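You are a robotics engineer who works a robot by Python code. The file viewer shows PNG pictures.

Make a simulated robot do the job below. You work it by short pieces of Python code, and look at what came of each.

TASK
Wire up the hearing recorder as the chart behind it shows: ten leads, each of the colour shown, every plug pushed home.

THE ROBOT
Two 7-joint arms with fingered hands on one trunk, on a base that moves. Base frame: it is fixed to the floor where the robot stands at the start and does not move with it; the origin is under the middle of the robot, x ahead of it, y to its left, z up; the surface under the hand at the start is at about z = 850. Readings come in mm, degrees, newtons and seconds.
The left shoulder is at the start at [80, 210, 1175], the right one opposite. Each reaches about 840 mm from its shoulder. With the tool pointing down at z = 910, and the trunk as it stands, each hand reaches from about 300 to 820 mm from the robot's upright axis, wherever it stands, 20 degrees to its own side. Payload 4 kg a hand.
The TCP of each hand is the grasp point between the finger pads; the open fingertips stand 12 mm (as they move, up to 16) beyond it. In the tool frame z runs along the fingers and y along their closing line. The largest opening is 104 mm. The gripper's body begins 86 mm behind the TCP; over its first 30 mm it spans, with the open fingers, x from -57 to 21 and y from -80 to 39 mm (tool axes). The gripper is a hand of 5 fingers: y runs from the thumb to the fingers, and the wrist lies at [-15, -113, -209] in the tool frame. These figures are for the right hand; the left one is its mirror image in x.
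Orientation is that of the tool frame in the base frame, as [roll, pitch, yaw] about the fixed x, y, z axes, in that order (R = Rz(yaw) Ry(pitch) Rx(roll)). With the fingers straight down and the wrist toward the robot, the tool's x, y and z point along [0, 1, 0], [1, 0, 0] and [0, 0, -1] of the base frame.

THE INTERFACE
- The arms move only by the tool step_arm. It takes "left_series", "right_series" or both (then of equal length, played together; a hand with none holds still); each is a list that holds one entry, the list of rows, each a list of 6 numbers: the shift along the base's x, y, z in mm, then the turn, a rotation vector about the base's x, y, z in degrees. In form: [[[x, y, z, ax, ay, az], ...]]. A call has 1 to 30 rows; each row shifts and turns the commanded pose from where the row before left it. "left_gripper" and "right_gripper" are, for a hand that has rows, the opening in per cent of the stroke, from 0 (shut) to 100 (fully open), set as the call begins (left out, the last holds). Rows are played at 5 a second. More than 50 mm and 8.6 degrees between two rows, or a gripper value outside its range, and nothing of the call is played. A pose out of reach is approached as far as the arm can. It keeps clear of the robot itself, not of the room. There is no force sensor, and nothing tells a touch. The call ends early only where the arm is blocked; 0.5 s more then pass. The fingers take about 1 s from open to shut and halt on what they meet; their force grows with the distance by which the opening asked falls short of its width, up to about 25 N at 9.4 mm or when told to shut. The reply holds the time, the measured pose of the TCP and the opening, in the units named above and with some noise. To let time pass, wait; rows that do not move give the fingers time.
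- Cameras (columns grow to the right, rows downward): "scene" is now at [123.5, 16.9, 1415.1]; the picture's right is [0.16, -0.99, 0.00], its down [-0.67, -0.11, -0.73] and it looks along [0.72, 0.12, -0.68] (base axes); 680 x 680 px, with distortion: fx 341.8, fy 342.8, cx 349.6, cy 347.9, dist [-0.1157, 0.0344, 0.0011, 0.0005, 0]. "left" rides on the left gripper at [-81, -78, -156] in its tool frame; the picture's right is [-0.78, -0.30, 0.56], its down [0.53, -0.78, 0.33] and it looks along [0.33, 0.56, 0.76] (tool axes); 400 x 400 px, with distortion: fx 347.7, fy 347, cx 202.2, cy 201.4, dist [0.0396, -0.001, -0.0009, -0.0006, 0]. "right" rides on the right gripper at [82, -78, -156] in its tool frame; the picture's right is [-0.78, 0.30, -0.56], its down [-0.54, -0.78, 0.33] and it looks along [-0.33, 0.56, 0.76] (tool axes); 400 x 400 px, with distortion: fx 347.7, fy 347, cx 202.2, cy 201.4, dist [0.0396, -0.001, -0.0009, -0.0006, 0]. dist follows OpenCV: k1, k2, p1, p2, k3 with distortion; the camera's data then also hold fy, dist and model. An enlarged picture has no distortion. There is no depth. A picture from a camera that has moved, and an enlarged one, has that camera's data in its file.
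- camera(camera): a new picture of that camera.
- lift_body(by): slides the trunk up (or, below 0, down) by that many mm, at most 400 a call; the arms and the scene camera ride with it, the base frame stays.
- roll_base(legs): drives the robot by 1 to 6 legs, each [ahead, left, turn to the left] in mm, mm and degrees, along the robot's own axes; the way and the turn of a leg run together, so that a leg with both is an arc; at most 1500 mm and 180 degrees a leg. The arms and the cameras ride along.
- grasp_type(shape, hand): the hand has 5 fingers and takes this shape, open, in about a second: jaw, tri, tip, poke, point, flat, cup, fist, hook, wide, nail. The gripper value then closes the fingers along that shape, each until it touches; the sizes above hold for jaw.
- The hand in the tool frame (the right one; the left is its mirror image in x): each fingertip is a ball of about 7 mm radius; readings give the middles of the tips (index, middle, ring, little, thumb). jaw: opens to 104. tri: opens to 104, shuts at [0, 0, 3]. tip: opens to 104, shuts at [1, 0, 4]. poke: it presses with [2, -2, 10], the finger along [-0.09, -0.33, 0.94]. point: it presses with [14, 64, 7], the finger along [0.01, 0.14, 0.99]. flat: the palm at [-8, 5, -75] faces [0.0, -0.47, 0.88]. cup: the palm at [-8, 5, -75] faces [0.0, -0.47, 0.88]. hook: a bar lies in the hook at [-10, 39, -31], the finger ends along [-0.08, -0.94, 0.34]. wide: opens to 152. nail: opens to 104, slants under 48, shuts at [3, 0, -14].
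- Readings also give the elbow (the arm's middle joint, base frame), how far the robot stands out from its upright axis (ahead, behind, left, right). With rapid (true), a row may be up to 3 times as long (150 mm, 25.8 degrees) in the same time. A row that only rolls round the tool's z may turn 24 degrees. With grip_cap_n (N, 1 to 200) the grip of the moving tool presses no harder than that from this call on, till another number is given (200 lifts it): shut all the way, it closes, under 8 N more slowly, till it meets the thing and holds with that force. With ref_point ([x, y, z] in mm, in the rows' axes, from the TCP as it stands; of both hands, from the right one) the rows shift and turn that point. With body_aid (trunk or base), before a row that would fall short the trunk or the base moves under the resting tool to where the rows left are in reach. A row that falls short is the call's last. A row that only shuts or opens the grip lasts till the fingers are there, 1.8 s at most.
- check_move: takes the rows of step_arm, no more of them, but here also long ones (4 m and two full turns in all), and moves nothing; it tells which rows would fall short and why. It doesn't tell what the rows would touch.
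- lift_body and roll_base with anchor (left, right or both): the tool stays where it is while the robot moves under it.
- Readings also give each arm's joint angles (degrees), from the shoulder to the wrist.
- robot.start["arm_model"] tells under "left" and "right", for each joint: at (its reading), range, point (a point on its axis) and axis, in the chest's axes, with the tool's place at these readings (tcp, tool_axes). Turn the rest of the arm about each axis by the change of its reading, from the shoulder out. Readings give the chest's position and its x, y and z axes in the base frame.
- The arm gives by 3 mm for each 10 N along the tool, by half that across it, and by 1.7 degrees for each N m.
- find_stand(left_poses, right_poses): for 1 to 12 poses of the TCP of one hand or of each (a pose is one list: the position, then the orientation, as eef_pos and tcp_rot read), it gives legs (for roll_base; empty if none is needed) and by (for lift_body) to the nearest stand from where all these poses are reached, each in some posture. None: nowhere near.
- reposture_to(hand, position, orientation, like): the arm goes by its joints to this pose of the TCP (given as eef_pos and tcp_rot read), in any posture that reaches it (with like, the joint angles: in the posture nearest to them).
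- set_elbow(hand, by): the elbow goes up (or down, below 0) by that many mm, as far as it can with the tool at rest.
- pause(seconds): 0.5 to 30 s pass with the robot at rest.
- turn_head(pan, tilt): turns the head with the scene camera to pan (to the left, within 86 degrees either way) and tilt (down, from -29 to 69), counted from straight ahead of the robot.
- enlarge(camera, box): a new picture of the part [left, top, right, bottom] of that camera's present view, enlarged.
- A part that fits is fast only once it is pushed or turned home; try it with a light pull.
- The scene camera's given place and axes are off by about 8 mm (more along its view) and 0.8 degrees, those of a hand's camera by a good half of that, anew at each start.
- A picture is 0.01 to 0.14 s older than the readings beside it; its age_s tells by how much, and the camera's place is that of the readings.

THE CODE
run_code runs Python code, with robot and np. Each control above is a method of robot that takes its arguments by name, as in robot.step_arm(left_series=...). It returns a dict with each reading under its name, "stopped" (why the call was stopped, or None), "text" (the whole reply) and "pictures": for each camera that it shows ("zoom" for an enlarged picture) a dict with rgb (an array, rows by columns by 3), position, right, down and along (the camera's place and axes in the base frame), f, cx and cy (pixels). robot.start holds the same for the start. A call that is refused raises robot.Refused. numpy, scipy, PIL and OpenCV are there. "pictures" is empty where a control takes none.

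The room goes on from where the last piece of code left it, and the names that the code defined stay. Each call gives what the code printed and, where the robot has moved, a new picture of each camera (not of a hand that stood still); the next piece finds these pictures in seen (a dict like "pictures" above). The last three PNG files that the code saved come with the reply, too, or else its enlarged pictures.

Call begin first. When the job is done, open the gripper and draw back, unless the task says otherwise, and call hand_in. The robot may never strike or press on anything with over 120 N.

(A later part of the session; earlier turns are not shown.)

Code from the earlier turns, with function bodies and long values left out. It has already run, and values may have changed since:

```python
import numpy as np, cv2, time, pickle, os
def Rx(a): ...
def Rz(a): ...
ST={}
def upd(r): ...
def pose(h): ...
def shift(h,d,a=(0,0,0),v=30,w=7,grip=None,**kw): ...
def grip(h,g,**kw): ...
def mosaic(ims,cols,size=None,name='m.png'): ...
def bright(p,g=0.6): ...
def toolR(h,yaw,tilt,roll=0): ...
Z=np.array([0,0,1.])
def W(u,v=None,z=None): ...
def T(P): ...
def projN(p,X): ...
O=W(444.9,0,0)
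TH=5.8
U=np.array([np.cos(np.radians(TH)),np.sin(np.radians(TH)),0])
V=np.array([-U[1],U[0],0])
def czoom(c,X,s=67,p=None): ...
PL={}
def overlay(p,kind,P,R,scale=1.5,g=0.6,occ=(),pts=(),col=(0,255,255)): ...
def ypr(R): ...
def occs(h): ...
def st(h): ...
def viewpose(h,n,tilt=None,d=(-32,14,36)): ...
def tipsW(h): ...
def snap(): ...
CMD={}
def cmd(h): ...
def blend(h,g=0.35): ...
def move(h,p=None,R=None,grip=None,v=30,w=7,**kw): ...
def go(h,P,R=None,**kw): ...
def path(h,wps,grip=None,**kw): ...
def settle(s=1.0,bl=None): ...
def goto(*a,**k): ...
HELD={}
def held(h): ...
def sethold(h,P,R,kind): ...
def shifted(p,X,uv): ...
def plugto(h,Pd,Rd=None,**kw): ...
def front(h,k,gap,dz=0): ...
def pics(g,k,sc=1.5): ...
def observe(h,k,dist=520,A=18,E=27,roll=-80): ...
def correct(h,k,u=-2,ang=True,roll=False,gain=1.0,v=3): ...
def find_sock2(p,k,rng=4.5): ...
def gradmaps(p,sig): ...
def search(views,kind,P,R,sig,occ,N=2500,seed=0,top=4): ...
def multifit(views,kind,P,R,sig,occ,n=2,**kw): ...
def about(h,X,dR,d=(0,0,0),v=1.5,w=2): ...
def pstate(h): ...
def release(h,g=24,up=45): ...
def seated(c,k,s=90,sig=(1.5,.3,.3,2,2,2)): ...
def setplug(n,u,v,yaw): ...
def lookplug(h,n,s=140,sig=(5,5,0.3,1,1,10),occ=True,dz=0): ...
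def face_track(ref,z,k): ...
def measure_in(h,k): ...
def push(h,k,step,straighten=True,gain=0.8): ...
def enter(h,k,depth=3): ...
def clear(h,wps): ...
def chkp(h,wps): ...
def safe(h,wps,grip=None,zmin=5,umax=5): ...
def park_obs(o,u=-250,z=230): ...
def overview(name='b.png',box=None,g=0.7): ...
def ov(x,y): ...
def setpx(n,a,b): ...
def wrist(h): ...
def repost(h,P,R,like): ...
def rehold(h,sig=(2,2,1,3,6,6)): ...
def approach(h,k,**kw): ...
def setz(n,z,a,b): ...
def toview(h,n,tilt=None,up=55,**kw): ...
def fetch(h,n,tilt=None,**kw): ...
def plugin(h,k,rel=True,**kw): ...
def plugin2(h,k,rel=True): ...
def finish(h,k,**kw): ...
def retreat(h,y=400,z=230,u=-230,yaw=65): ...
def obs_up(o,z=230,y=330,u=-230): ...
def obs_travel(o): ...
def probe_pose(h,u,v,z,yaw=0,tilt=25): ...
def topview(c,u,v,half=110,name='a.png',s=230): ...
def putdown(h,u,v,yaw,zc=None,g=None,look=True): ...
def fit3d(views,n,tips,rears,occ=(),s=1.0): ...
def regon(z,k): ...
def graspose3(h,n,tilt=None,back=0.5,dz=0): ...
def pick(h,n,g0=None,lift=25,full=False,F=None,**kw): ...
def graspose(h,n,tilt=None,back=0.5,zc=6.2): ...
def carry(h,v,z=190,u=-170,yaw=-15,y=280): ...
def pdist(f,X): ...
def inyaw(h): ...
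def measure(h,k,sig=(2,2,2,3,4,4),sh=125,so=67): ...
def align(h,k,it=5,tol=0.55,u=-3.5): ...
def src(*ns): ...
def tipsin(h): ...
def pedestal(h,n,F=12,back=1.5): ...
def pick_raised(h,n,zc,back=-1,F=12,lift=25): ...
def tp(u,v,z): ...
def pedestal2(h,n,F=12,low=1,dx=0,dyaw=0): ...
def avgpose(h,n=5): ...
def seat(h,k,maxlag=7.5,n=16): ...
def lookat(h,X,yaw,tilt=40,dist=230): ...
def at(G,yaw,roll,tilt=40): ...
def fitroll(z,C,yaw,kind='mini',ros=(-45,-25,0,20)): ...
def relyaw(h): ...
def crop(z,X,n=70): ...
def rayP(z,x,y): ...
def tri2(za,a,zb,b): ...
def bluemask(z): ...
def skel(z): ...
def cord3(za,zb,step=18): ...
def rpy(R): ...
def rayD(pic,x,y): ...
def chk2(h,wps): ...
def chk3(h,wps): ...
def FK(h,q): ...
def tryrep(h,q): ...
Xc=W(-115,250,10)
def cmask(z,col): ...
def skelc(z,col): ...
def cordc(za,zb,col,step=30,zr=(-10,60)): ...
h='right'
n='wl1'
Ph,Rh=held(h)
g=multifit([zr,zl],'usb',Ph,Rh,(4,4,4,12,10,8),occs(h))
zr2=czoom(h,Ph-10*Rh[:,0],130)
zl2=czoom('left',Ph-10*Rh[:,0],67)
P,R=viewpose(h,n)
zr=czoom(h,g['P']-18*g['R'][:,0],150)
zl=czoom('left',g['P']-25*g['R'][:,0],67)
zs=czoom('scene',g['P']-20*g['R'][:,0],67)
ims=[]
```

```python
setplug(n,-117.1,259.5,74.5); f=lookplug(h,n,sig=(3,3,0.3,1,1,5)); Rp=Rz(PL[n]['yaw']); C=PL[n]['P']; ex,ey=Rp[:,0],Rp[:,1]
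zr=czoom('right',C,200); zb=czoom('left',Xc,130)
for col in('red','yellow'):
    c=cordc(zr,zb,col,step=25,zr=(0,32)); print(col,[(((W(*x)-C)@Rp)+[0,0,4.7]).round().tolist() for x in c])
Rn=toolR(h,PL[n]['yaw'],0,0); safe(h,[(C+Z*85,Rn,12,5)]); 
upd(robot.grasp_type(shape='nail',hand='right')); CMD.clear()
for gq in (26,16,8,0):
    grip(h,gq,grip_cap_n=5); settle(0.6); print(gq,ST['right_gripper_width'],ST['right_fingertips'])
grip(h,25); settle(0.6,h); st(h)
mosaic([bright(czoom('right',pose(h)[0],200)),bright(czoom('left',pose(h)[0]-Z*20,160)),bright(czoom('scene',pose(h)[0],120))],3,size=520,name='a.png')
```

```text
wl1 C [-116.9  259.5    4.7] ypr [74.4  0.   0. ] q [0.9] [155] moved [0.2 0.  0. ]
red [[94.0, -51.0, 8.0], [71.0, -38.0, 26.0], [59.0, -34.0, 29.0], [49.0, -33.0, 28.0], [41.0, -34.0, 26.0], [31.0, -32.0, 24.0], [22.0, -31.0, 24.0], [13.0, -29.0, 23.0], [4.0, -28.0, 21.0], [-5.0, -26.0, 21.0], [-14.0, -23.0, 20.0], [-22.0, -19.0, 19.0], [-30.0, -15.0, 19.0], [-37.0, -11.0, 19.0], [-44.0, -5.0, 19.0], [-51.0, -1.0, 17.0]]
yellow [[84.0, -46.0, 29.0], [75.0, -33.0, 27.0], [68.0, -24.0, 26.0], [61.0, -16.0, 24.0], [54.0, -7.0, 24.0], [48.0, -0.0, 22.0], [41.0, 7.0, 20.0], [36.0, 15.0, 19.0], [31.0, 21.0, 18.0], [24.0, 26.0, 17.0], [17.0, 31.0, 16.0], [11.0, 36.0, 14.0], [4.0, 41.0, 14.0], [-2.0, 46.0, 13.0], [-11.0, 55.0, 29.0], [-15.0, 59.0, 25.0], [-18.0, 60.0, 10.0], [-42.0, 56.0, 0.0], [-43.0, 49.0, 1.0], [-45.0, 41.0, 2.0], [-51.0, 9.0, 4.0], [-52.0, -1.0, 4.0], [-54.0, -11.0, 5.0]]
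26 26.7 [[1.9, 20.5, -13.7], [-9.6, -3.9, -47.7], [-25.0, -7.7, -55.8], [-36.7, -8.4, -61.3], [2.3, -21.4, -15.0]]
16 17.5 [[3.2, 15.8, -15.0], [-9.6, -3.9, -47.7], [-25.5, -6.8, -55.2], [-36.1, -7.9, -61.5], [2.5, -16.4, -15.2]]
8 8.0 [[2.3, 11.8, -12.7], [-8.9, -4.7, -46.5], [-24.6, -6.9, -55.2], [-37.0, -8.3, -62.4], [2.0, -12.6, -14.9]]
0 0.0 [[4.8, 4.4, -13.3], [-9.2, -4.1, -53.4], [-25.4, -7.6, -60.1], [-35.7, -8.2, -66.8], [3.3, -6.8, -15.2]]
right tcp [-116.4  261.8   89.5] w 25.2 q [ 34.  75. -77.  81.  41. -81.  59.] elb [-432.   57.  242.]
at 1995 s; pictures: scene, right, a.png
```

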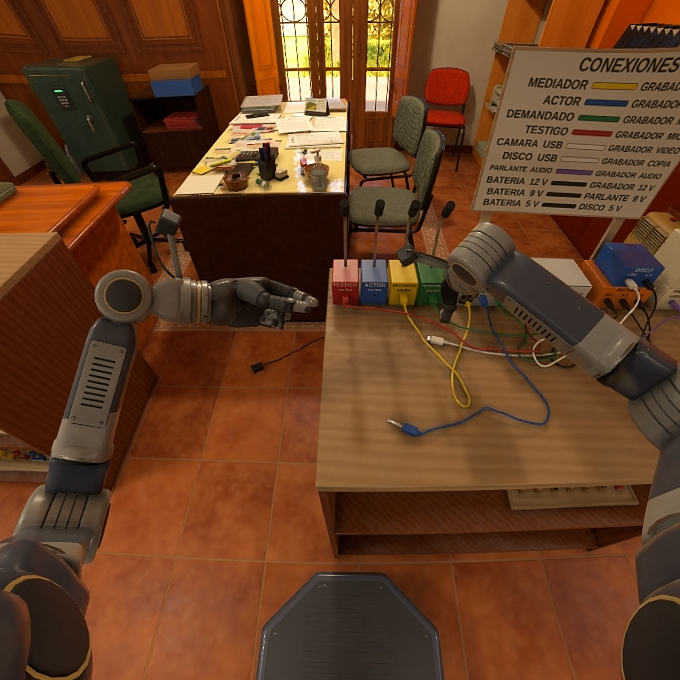

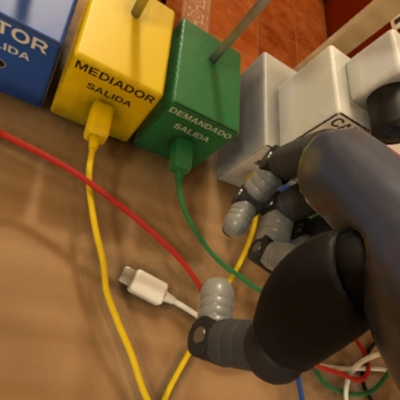

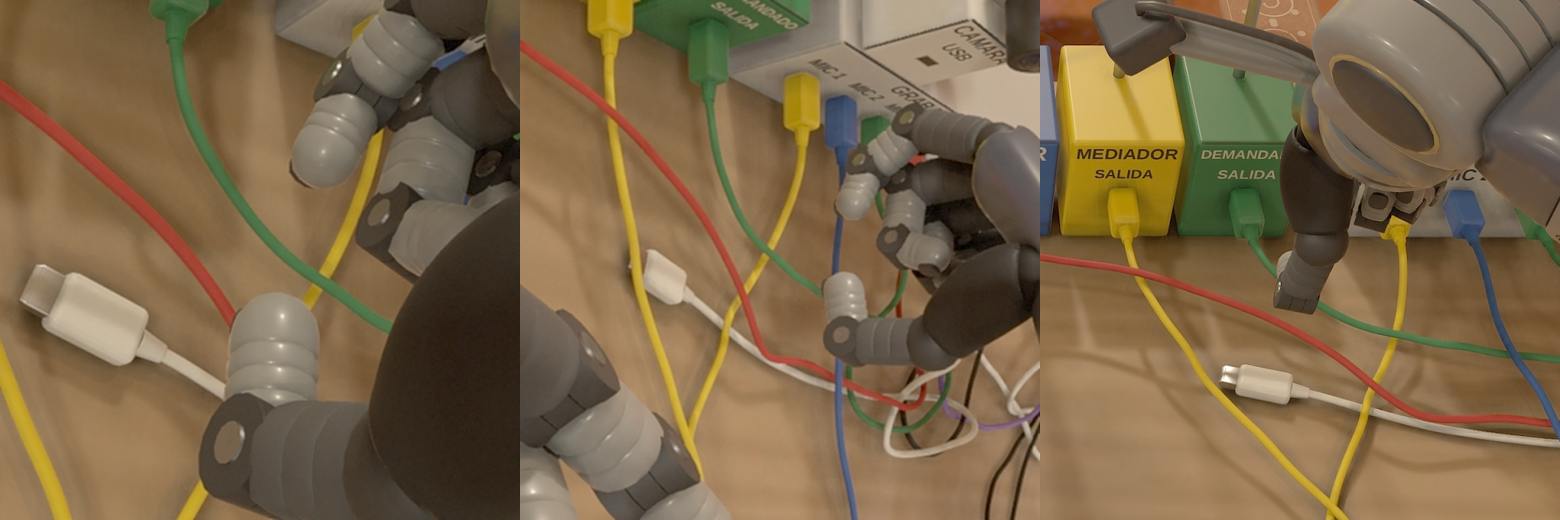

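```python
Pa,Ta=avgpose(h,3); mid=Ta.mean(0); G=C+ey*2.5-ex*1.0; G[2]=O[2]+7
Pn=cmd(h)[0]+(G-mid); path(h,[(Pn+Z*22,None,10,4)]); settle(0.7,h)
f=lookplug(h,n,sig=(3,3,0.3,1,1,4),s=170); C=PL[n]['P']; G=C+ey*2.5-ex*1.0; G[2]=O[2]+7
Pa,Ta=avgpose(h,3); Pn=cmd(h)[0]+(G-Ta.mean(0)); path(h,[(Pn+Z*6,None,4,4)]); settle(0.6)
for i in range(4):
    shift(h,-Z*2,v=2); settle(0.5); Pa,Ta=avgpose(h,2); print(((Ta-C)@Rp+[0,0,4.7]).round(1).tolist(),'lag',round((Pa-cmd(h)[0])[2],1))
    if (Pa-cmd(h)[0])[2]>2.0: break
mosaic([f['im'],bright(czoom('right',C,180)),bright(czoom('left',C,100))],3,size=520,name='a.png')
```

```text
wl1 C [-116.5  258.8    4.7] ypr [74.4  0.   0.2] q [0.87] [135] moved [ 0.5 -0.7 -0. ]
[[-1.3, -19.8, 10.0], [-0.1, 20.5, 11.3]] lag 0.1
[[0.3, -20.0, 7.6], [1.5, 20.3, 9.0]] lag -0.2
[[-1.4, -19.4, 6.7], [-0.3, 20.9, 8.0]] lag 0.8
[[-0.4, -18.8, 2.3], [1.2, 21.5, 4.7]] lag -0.5
at 2012 s; pictures: scene, right, a.png
```

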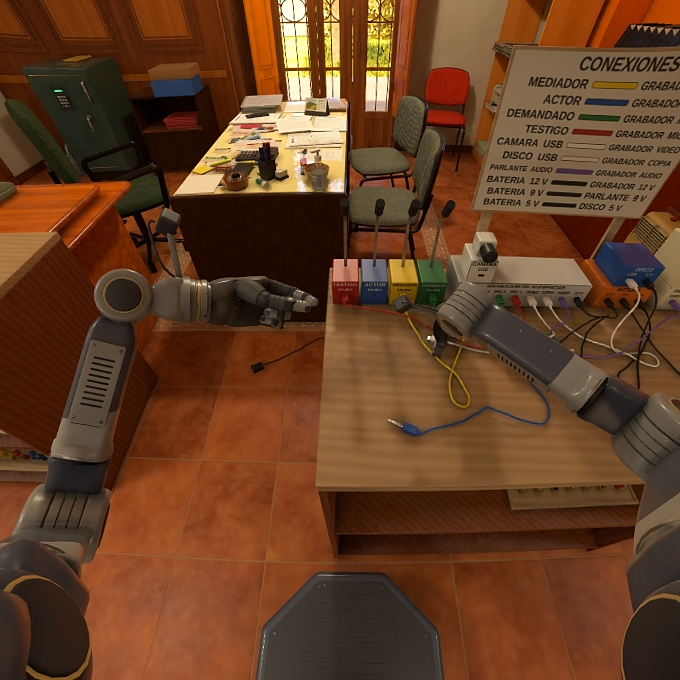

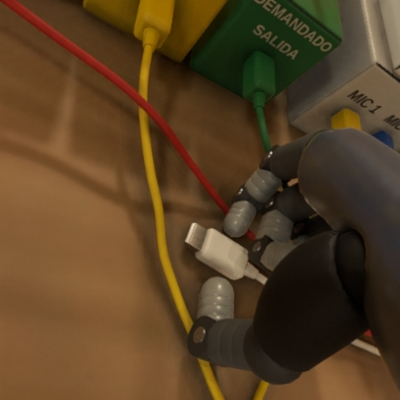

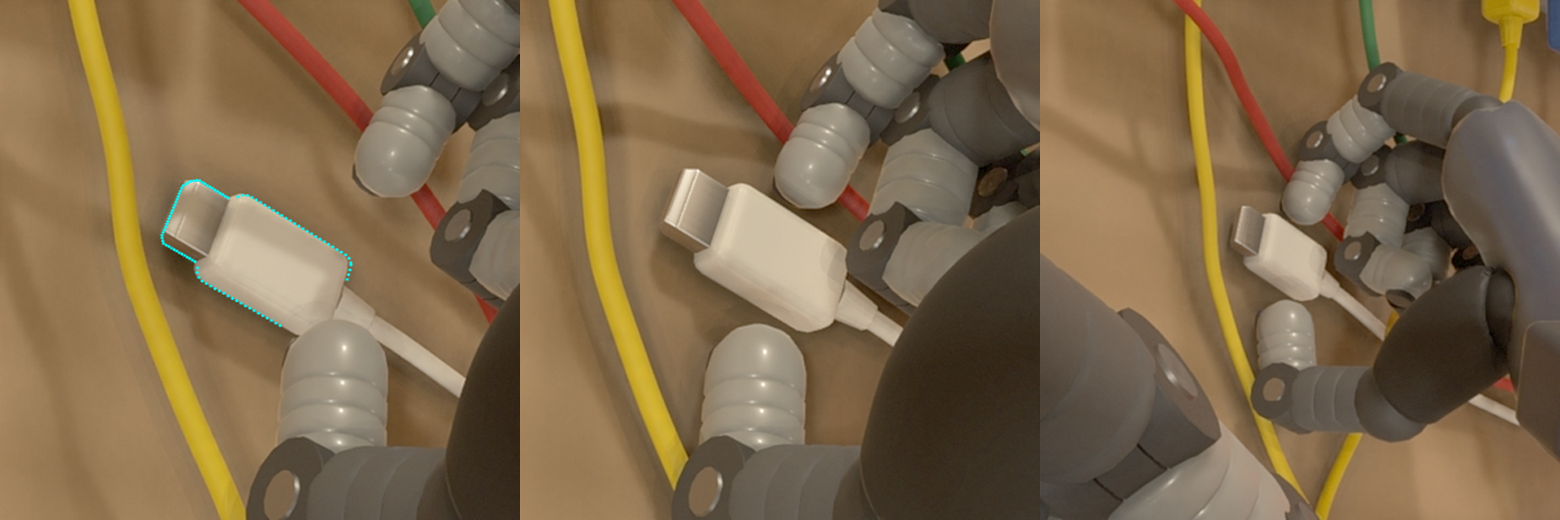

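```python
Pa,Ta=avgpose(h,6); print(T(Pa).round(2),T(cmd(h)[0]).round(2),((Ta-C)@Rp+[0,0,4.7]).round(1).tolist(),ST['right_fingertips'],ST['right_gripper_width'])
zr=czoom('right',C,130); zl=czoom('left',C,67); ims=[]
for z in (zr,zl):
    g=multifit([z],'usb',f['P'],f['R'],(3,3,0.2,1,1,4),occs(h)); print(T(g['P']).round(1),ypr(g['R']).round(1),g['q'])
    im=bright(z).copy(); sc=z['f']/((C-z['position'])@z['along'])
    for t in Ta: x,y=projN(z,t); cv2.circle(im,(int(x),int(y)),int(7*z['f']/((t-z['position'])@z['along'])),(0,255,255),1)
    ims.append(im)
mosaic(ims,2,size=640,name='a.png')
```

```text
[-118.12  257.21  -10.95] [-119.11  256.56  -10.44] [[-0.3, -18.9, 2.8], [1.2, 21.5, 4.7]] [[2.1, 20.3, -13.8], [-8.4, -4.2, -46.8], [-24.8, -7.9, -55.1], [-36.0, -7.4, -62.3], [3.3, -20.4, -15.5]] 26.2
[-113.   272.5    4.6] [74.  -0.1  0.3] [0.84]
[-113.5  277.4    4.7] [74.2  0.1  0. ] [0.95]
at 2015 s; pictures: scene, a.png
```

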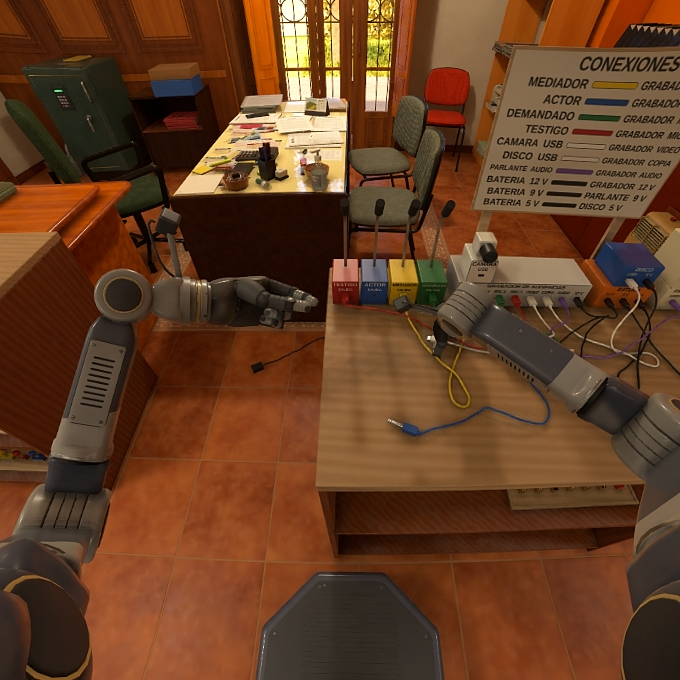

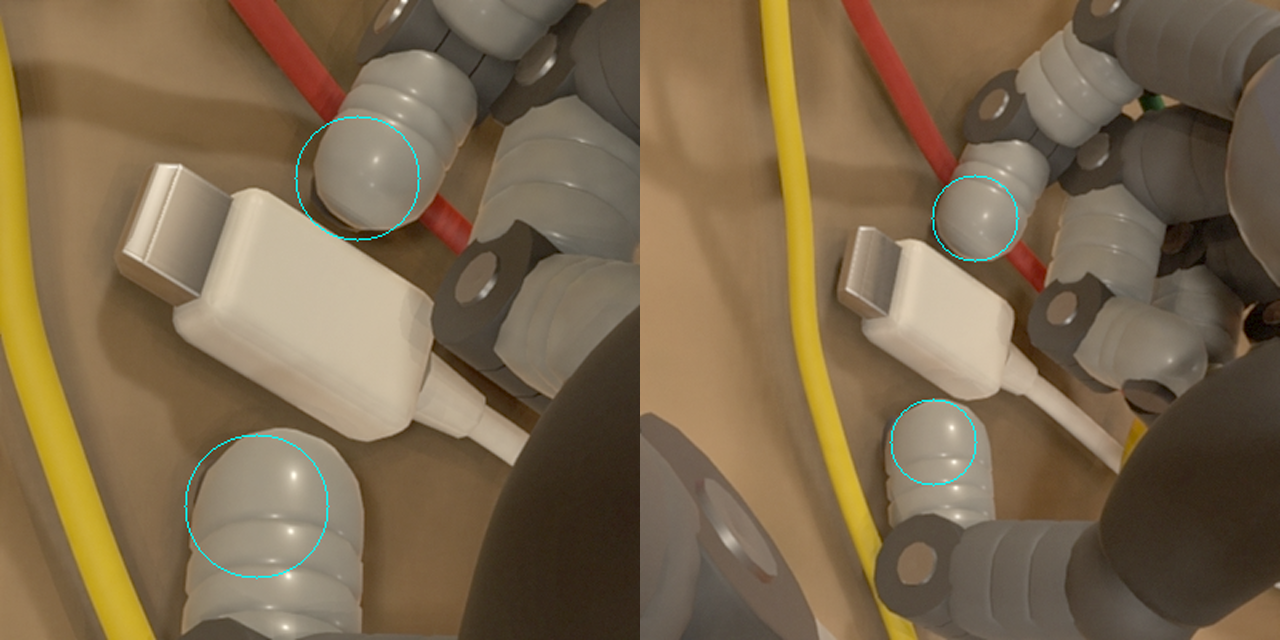

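```python
for i in range(5):
    shift(h,-Z*1.5,v=1.5); settle(0.5); Pa,Ta=avgpose(h,4); lag=(Pa-cmd(h)[0])[2]
    print(((Ta-C)@Rp+[0,0,4.7]).round(1).tolist(),'lag',round(lag,1),ST['right_fingertips'][0],ST['right_fingertips'][4])
    if lag>1.3: break
mosaic([bright(czoom('right',C,130)),bright(czoom('left',C,67))],2,size=560,name='a.png')
```

```text
[[-0.2, -18.3, 3.6], [1.1, 21.8, 5.6]] lag 1.9 [2.7, 20.0, -13.8] [3.3, -20.4, -15.5]
at 2018 s; pictures: scene, a.png
```

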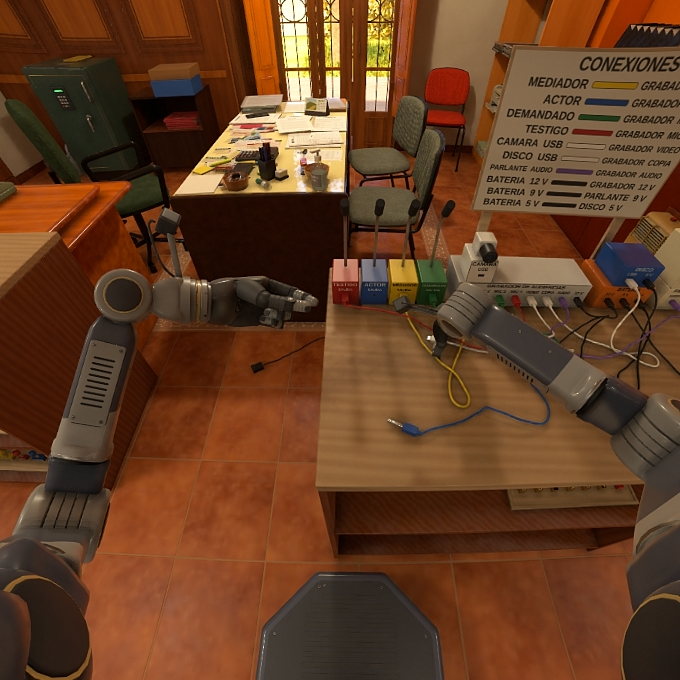

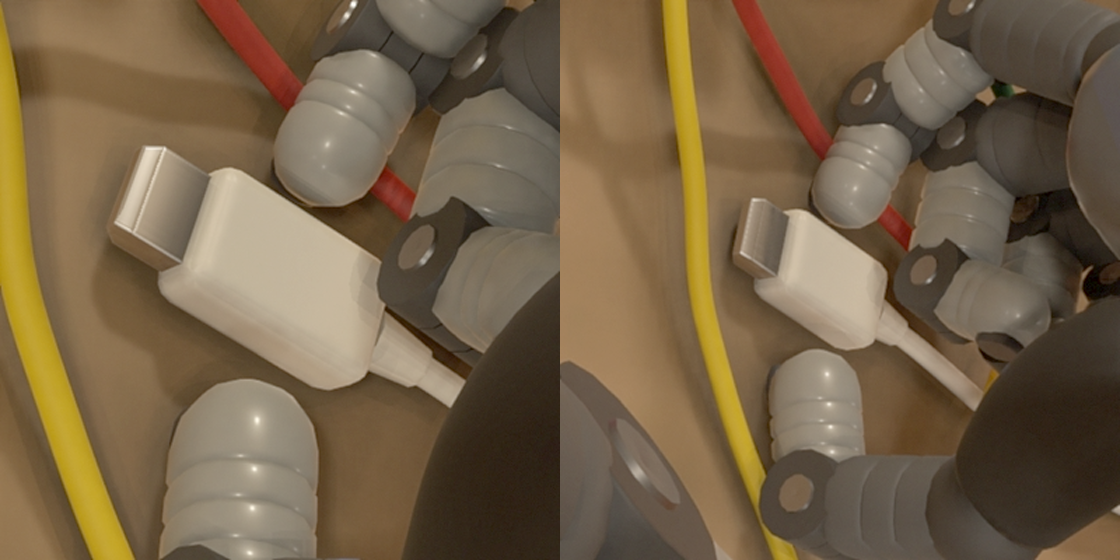

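```python
shift(h,Z*0.7,v=1); grip(h,0,grip_cap_n=5); settle(0.8); print(ST['right_fingertips'],ST['right_gripper_width'])
z1=czoom('right',C,130); l1=czoom('left',C,67)
shift(h,Z*16,v=8); settle(0.8,h); print(ST['right_fingertips'],ST['right_gripper_width'])
z2=czoom('right',C+Z*14,130); l2=czoom('left',C+Z*14,67)
mosaic([bright(z1),bright(l1),bright(z2),bright(l2)],4,size=400,name='a.png')
```

```text
[[3.4, 12.3, -12.2], [-8.1, -3.6, -55.6], [-25.0, -5.6, -62.1], [-36.8, -6.5, -68.1], [2.7, -15.0, -15.1]] 11.8
[[3.4, 12.3, -12.2], [-8.3, -2.7, -56.9], [-25.0, -5.6, -62.1], [-37.2, -6.3, -68.3], [2.7, -15.0, -15.1]] 11.6
at 2022 s; pictures: scene, right, a.png
```

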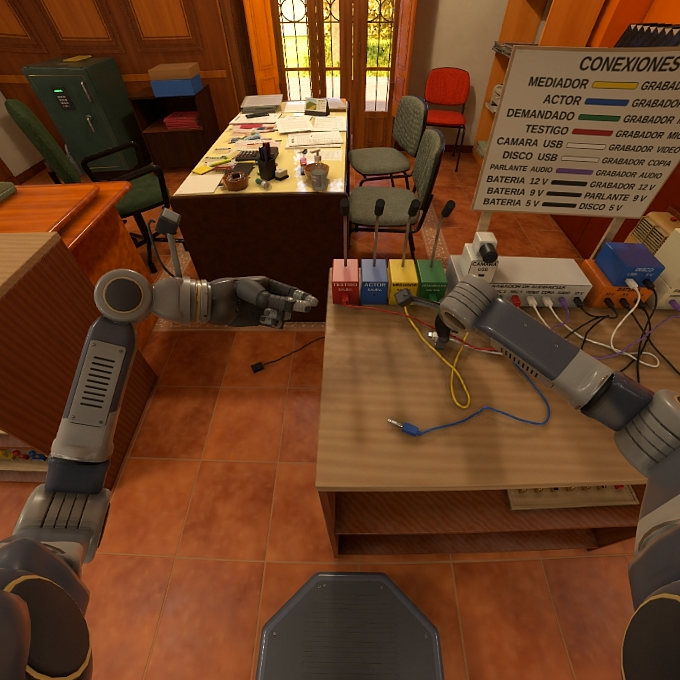

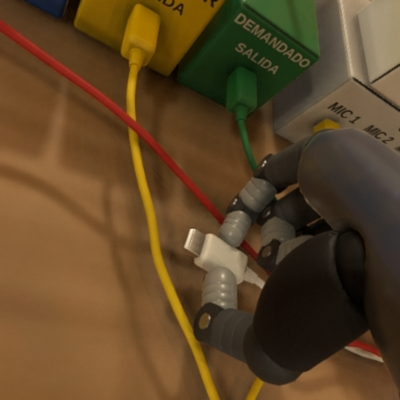

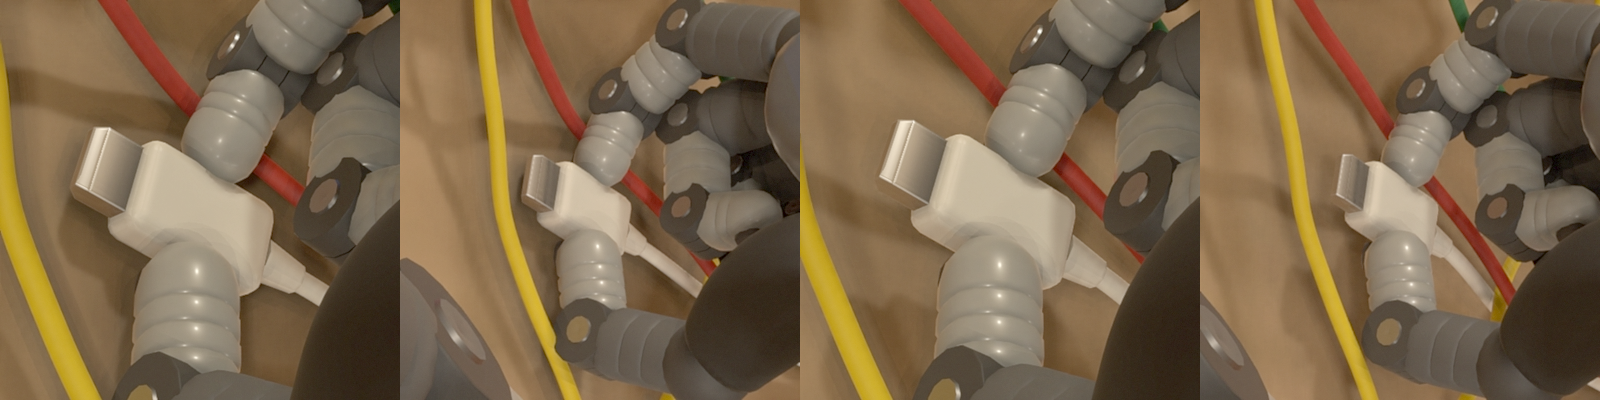

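```python
g=multifit([z2],'usb',f['P']+Z*15,f['R'],(3,3,2,6,6,6),occs(h)); sethold(h,g['P'],g['R'],'usb'); HELD[h]['name']=n; print(g['q'],tipsin(h).tolist(),ypr(g['R']).round(1))
P0,R0=cmd(h)
path(h,[(P0+Z*20+V*8-U*6,None,5,3),(P0+Z*22+V*62-U*32,toolR(h,TH+85,0),5,3)]); settle(0.8,h); st(h)
g=rehold(h,sig=(2,2,1.5,6,8,8)); print(tipsin(h).tolist(),ypr(g['R']).round(1))
mosaic([g['im'],bright(czoom('left',W(-140,60,10),110)),bright(czoom('scene',W(-140,60,10),110))],3,size=520,name='a.png')
```

```text
[0.79] [[-14.1, -13.9, -0.6], [-13.5, 13.4, 3.0]] [76.9  2.7 -1.2]
right tcp [-150.6  317.    28. ] w 11.6 q [ 33.  68. -84.  87.  36. -74.  60.] elb [-438.   69.  209.]
rehold q [0.9] turned [1.4 0.1 0.2] shift [-0.3  0.1 -0.1] w 11.6
[[-13.9, -13.9, -0.2], [-13.7, 14.1, 2.7]] [87.6  2.1 -0. ]
at 2026 s; pictures: scene, right, a.png
```

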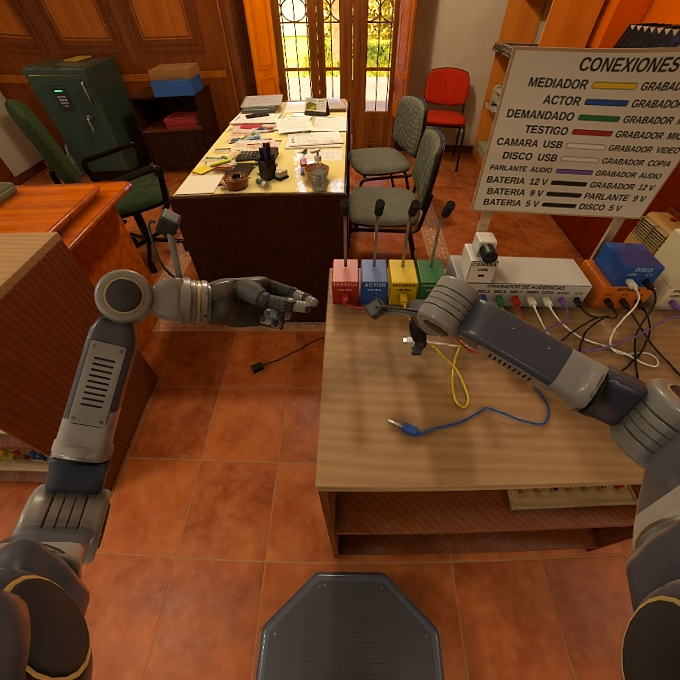

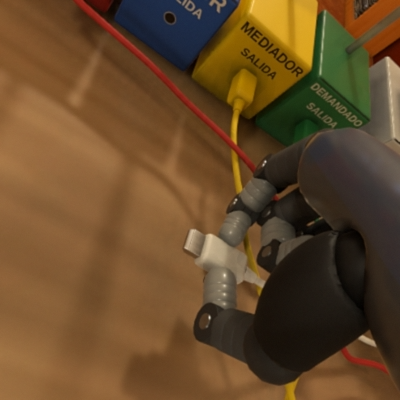

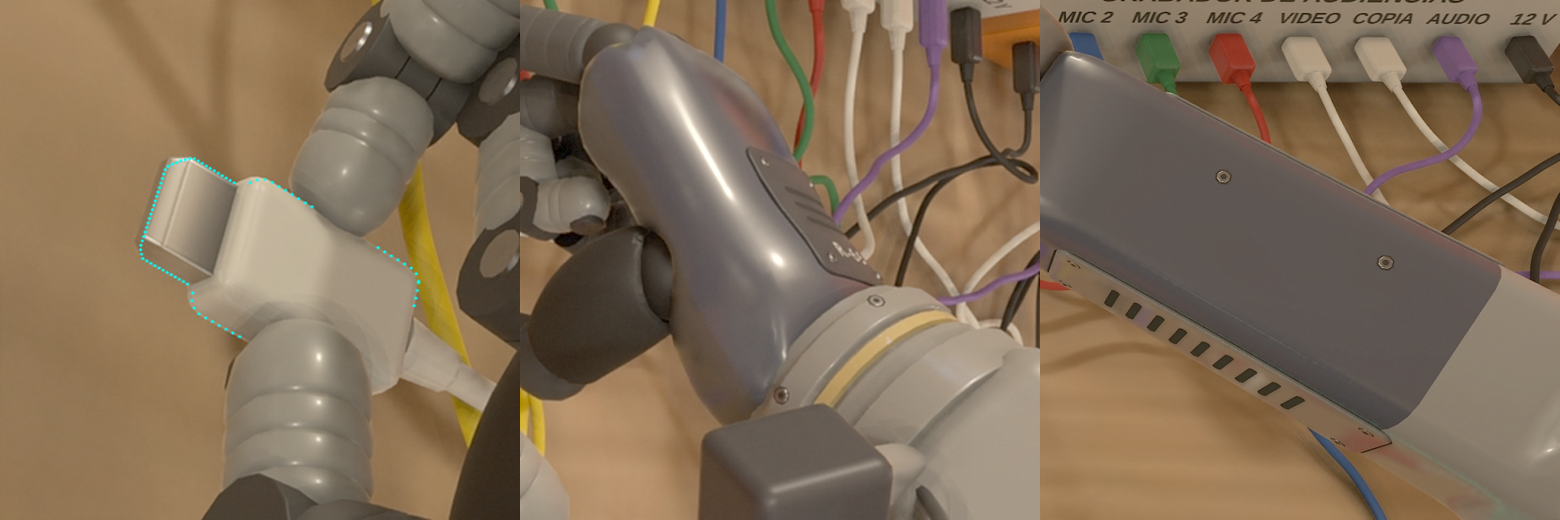

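```python
r=upd(robot.set_elbow(hand='right',by=-85)); CMD.clear(); settle(0.6); st(h)
g=rehold(h); mosaic([bright(czoom('scene',W(-140,60,10),130))],1,size=680,name='a.png')
```

```text
right tcp [-150.7  317.2   27.9] w 11.6 q [ 26.  50. -61.  87.  19. -83.  43.] elb [-468.  118.  126.]
rehold q [0.88] turned [ 0.1  0.1 -0.1] shift [ 0.  -0.1  0. ] w 11.6
at 2028 s; pictures: scene, a.png
```

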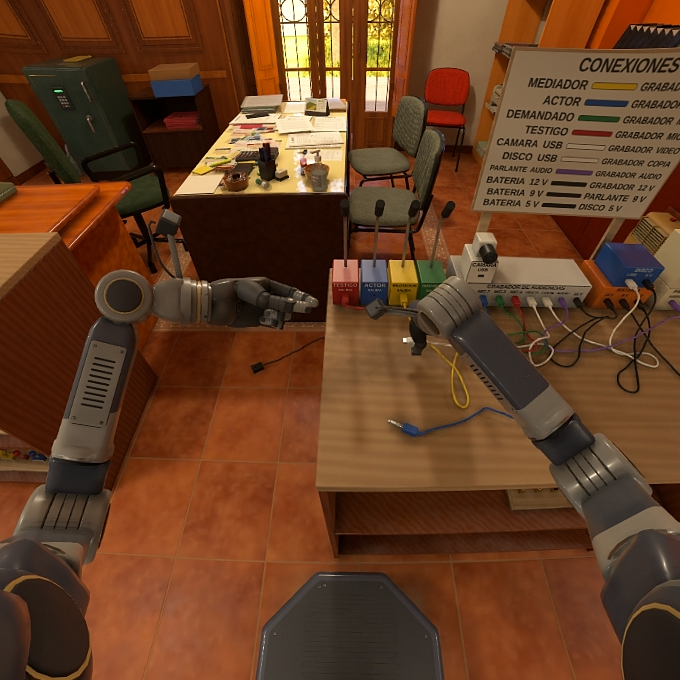

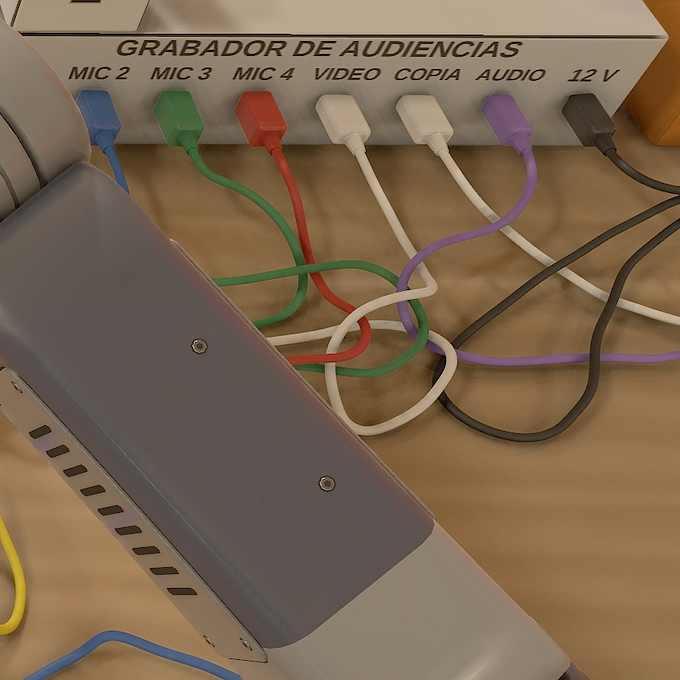

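```python
ims=[]
for i in range(2):
    shift(h,V*26-U*3-Z*2,v=4); settle(0.8,h); g=rehold(h,sig=(2,2,1.5,6,8,8)); print(tipsin(h).tolist(),ypr(g['R']).round(1),T(g['P']).round())
    ims.append(bright(czoom('scene',W(-130,40,10),110)))
    if g['q'][0]<0.6 or tipsin(h)[:,0].mean()<-16: break
st(h); mosaic(ims,2,size=640,name='a.png')
```

```text
rehold q [0.91] turned [ 1.8 -0.   0.4] shift [-1.7  0.2  0.1] w 11.5
[[-12.3, -13.9, 0.1], [-12.1, 14.2, 2.1]] [88.1  2.   1.9] [-154.  359.   39.]
rehold q [0.85] turned [-1.2  0.6 -1.5] shift [-0.2 -1.3  0.5] w 11.5
[[-11.8, -12.9, -0.7], [-10.8, 13.7, 2.0]] [86.6  1.4  0.7] [-157.  386.   37.]
right tcp [-157.   371.2   23.3] w 11.5 q [ 18.  51. -61.  84.  16. -85.  49.] elb [-453.  149.  125.]
at 2036 s; pictures: scene, right, a.png
```

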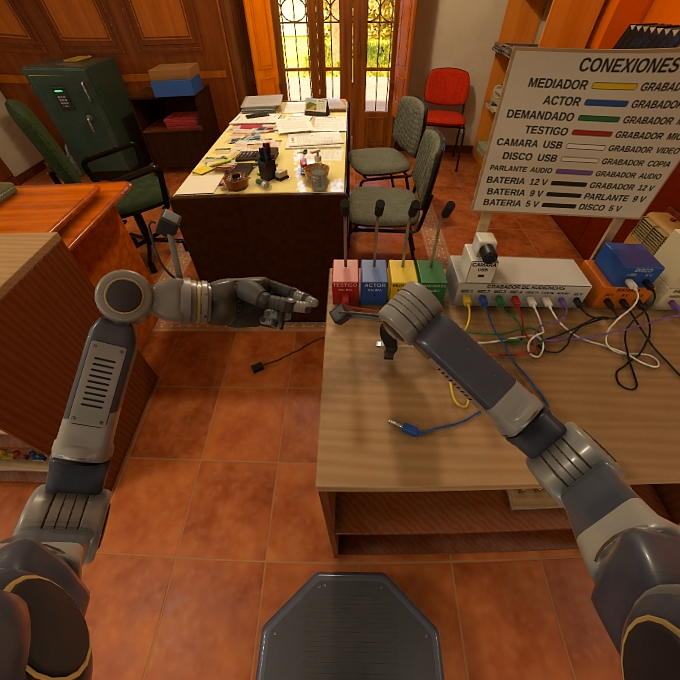

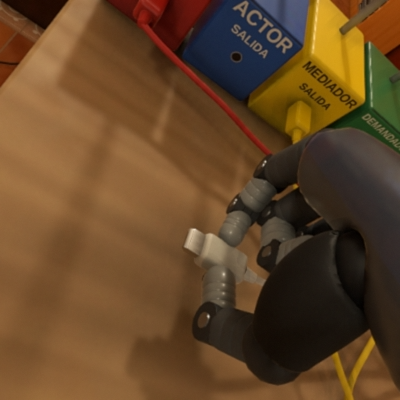

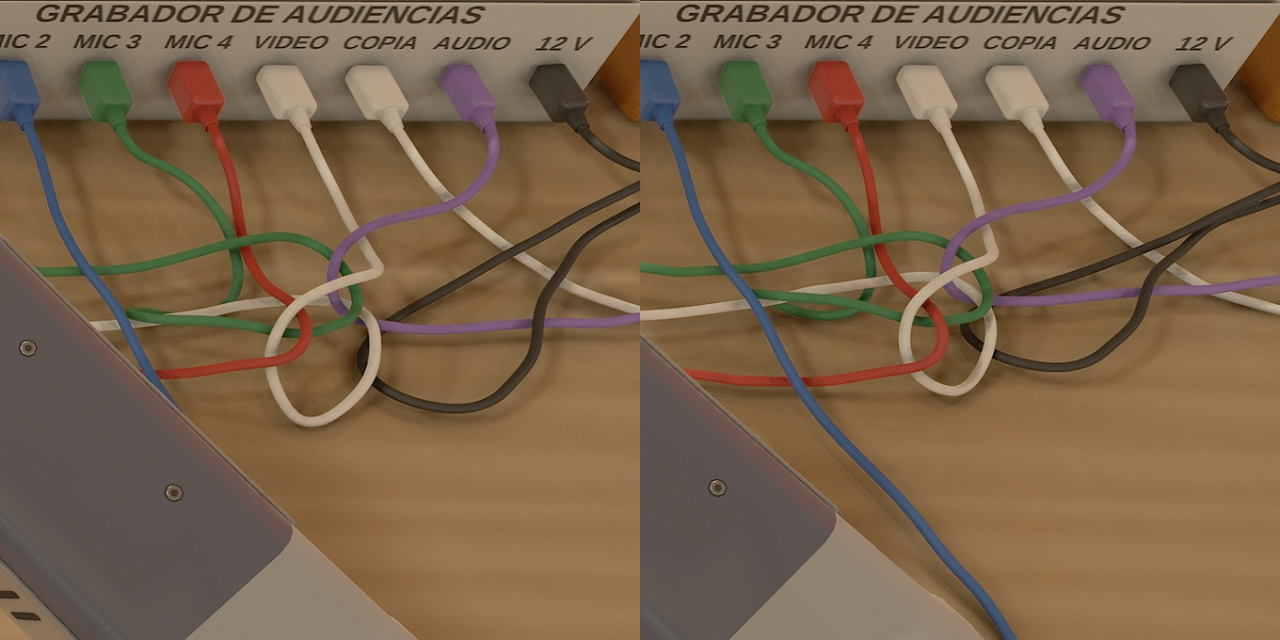

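```python
P0,R0=cmd(h); Pt=W(-160,356,-8.0)
path(h,[(Pt+Z*22,None,4,3),(Pt+Z*4,None,4,3),(Pt,None,2,3)]); settle(0.7); Pa,Ta=avgpose(h,3); print('lag',(Pa-cmd(h)[0]).round(1),T(Ta).round(1).tolist())
grip(h,26); settle(0.6); HELD.pop(h,None); setplug(n,-160,358,86)
path(h,[(Pt+Z*30,None,6,3),(Pt+Z*100,None,20,3)]); upd(robot.grasp_type(shape='tip',hand='right')); CMD.clear(); grip(h,28,grip_cap_n=200)
r=upd(robot.set_elbow(hand='right',by=50)); CMD.clear()
retreat(h); settle(0.8); st(h); im=overview('b.png')
```

```text
lag [-0.1  1.  -0.2] [[-147.4, 359.4, 4.0], [-174.9, 360.6, 7.9]]
right tcp [-229.6   47.   229.5] w 20.6 q [ 70.  61. -36.  94.  66. -90.  34.] elb [-586.   -4.  164.]
at 2053 s; pictures: scene, right, b.png
```

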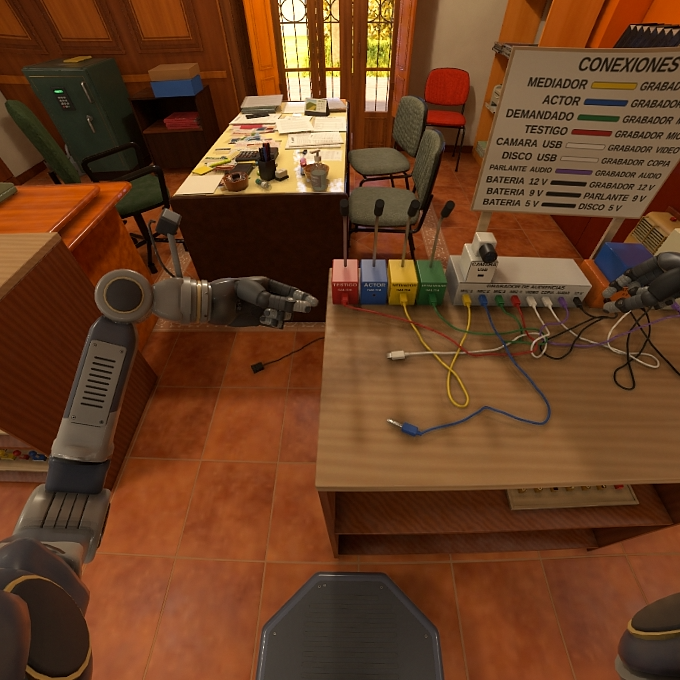

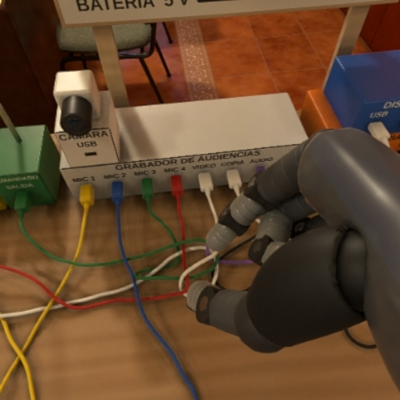

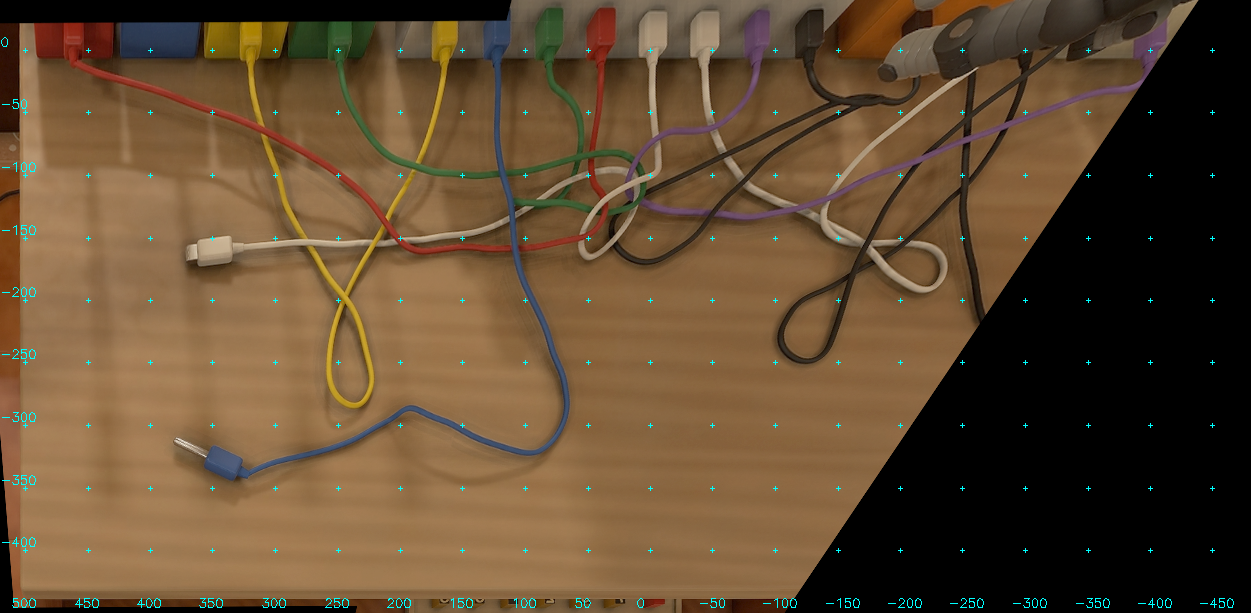

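```python
setpx('wl1',(215,250),(187,252))
f=toview(h,n); Rp=Rz(PL[n]['yaw']); C=PL[n]['P']; ex,ey=Rp[:,0],Rp[:,1]
zl=czoom('left',C,67); zs=czoom('scene',C,67)
for z in (zl,zs):
    g=multifit([z],'usb',f['P'],f['R'],(4,4,0.2,1,1,4),occs(h)); print(T(g['P']).round(1),T(f['P']).round(1),g['q'])
g=multifit([f['view'],zl,zs],'usb',f['P'],f['R'],(4,4,4,2,2,4),occs(h)); print('3 views',T(g['P']).round(1),g['q'])
Pg,Rg=graspose(h,n,back=1.5,zc=7)
path(h,[(Pg+Z*22,Rg,15,5),(Pg+Z*4,Rg,6,4)],grip=28); settle(0.6)
for i in range(6):
    shift(h,-Z*1.5,v=1.5); settle(0.5); Pa,Ta=avgpose(h,4); lag=(Pa-cmd(h)[0])[2]
    print(((Ta-C)@Rp+[0,0,4.7]).round(1).tolist(),'lag',round(lag,1),ST['right_fingertips'][0],ST['right_fingertips'][4])
    if lag>1.5 and i>1: break
mosaic([f['im'],bright(czoom('right',C,130)),bright(czoom('left',C,67))],3,size=520,name='a.png')
```

```text
wl1 [-160.  348.] 94
right tcp [-171.4  310.7   44.4] w 29.3 q [ 48.  38. -54.  88.  60. -62.  19.] elb [-559.   97.   80.]
wl1 C [-160.7  347.4    4.7] ypr [95.4 -0.3  0. ] q [0.85] [155] moved [-0.7 -0.6  0. ]
[-162.2  368.7    4.6] [-161.9  360.8    4.6] [0.27]
[-161.8  361.8    4.6] [-161.9  360.8    4.6] [0.86]
3 views [-162.4  360.5    5.5] [0.94 0.1  0.79]
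[[-2.0, -20.3, 9.6], [-1.9, 24.3, 9.6]] lag 0.2 [0.2, 21.2, 4.4] [0.5, -23.4, 2.7]
[[-1.6, -21.0, 9.2], [-1.5, 23.6, 9.2]] lag 1.3 [0.2, 21.2, 4.4] [0.5, -23.4, 2.7]
[[-0.9, -21.0, 8.0], [-0.8, 23.6, 8.0]] lag 1.6 [0.2, 21.2, 4.4] [0.5, -23.4, 2.7]
at 2068 s; pictures: scene, right, a.png
```

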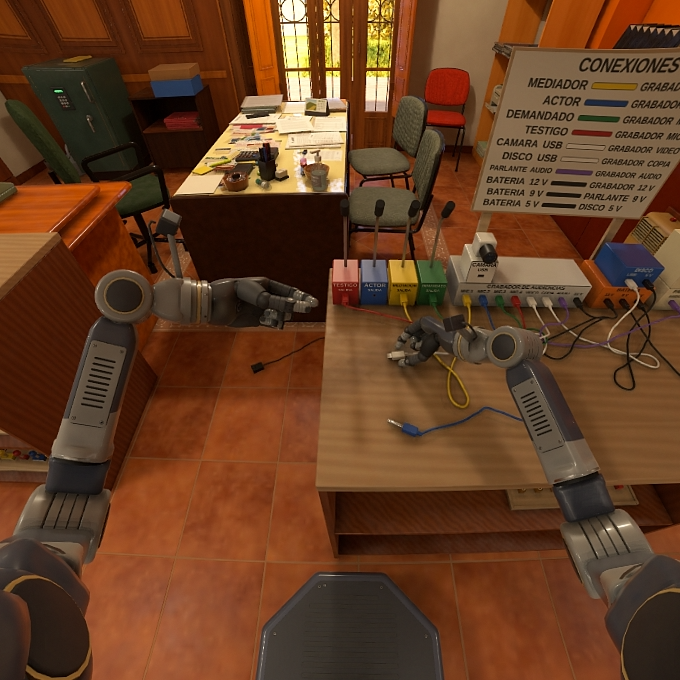

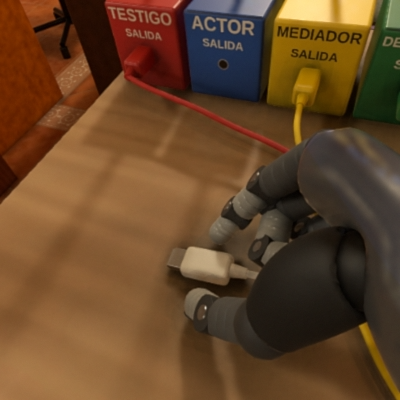

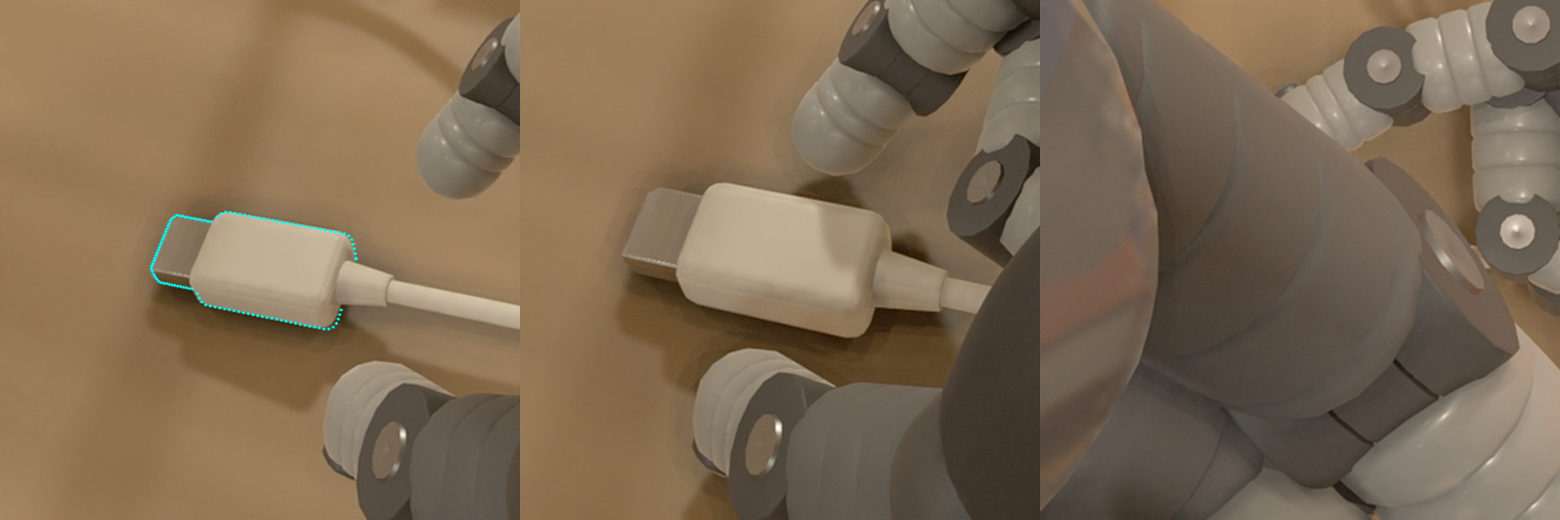

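```python
for i in range(5):
    shift(h,-Z*1.5,v=1.5); settle(0.5); Pa,Ta=avgpose(h,5); lag=(Pa-cmd(h)[0])[2]
    print(((Ta-C)@Rp+[0,0,4.7]).round(1).tolist(),'lag',round(lag,1),ST['right_fingertips'][0],ST['right_fingertips'][4])
    if lag>2.4: break
mosaic([bright(czoom('right',C,130)),bright(czoom('scene',C,67))],2,size=520,name='a.png')
```

```text
[[-1.5, -21.5, 6.5], [-1.4, 22.1, 5.9]] lag 1.7 [0.2, 21.2, 4.4] [-0.8, -22.8, 2.9]
[[-1.4, -22.5, 6.6], [-2.0, 22.0, 6.2]] lag 3.3 [0.2, 21.2, 4.4] [-0.2, -23.1, 2.2]
at 2075 s; pictures: scene, a.png
```

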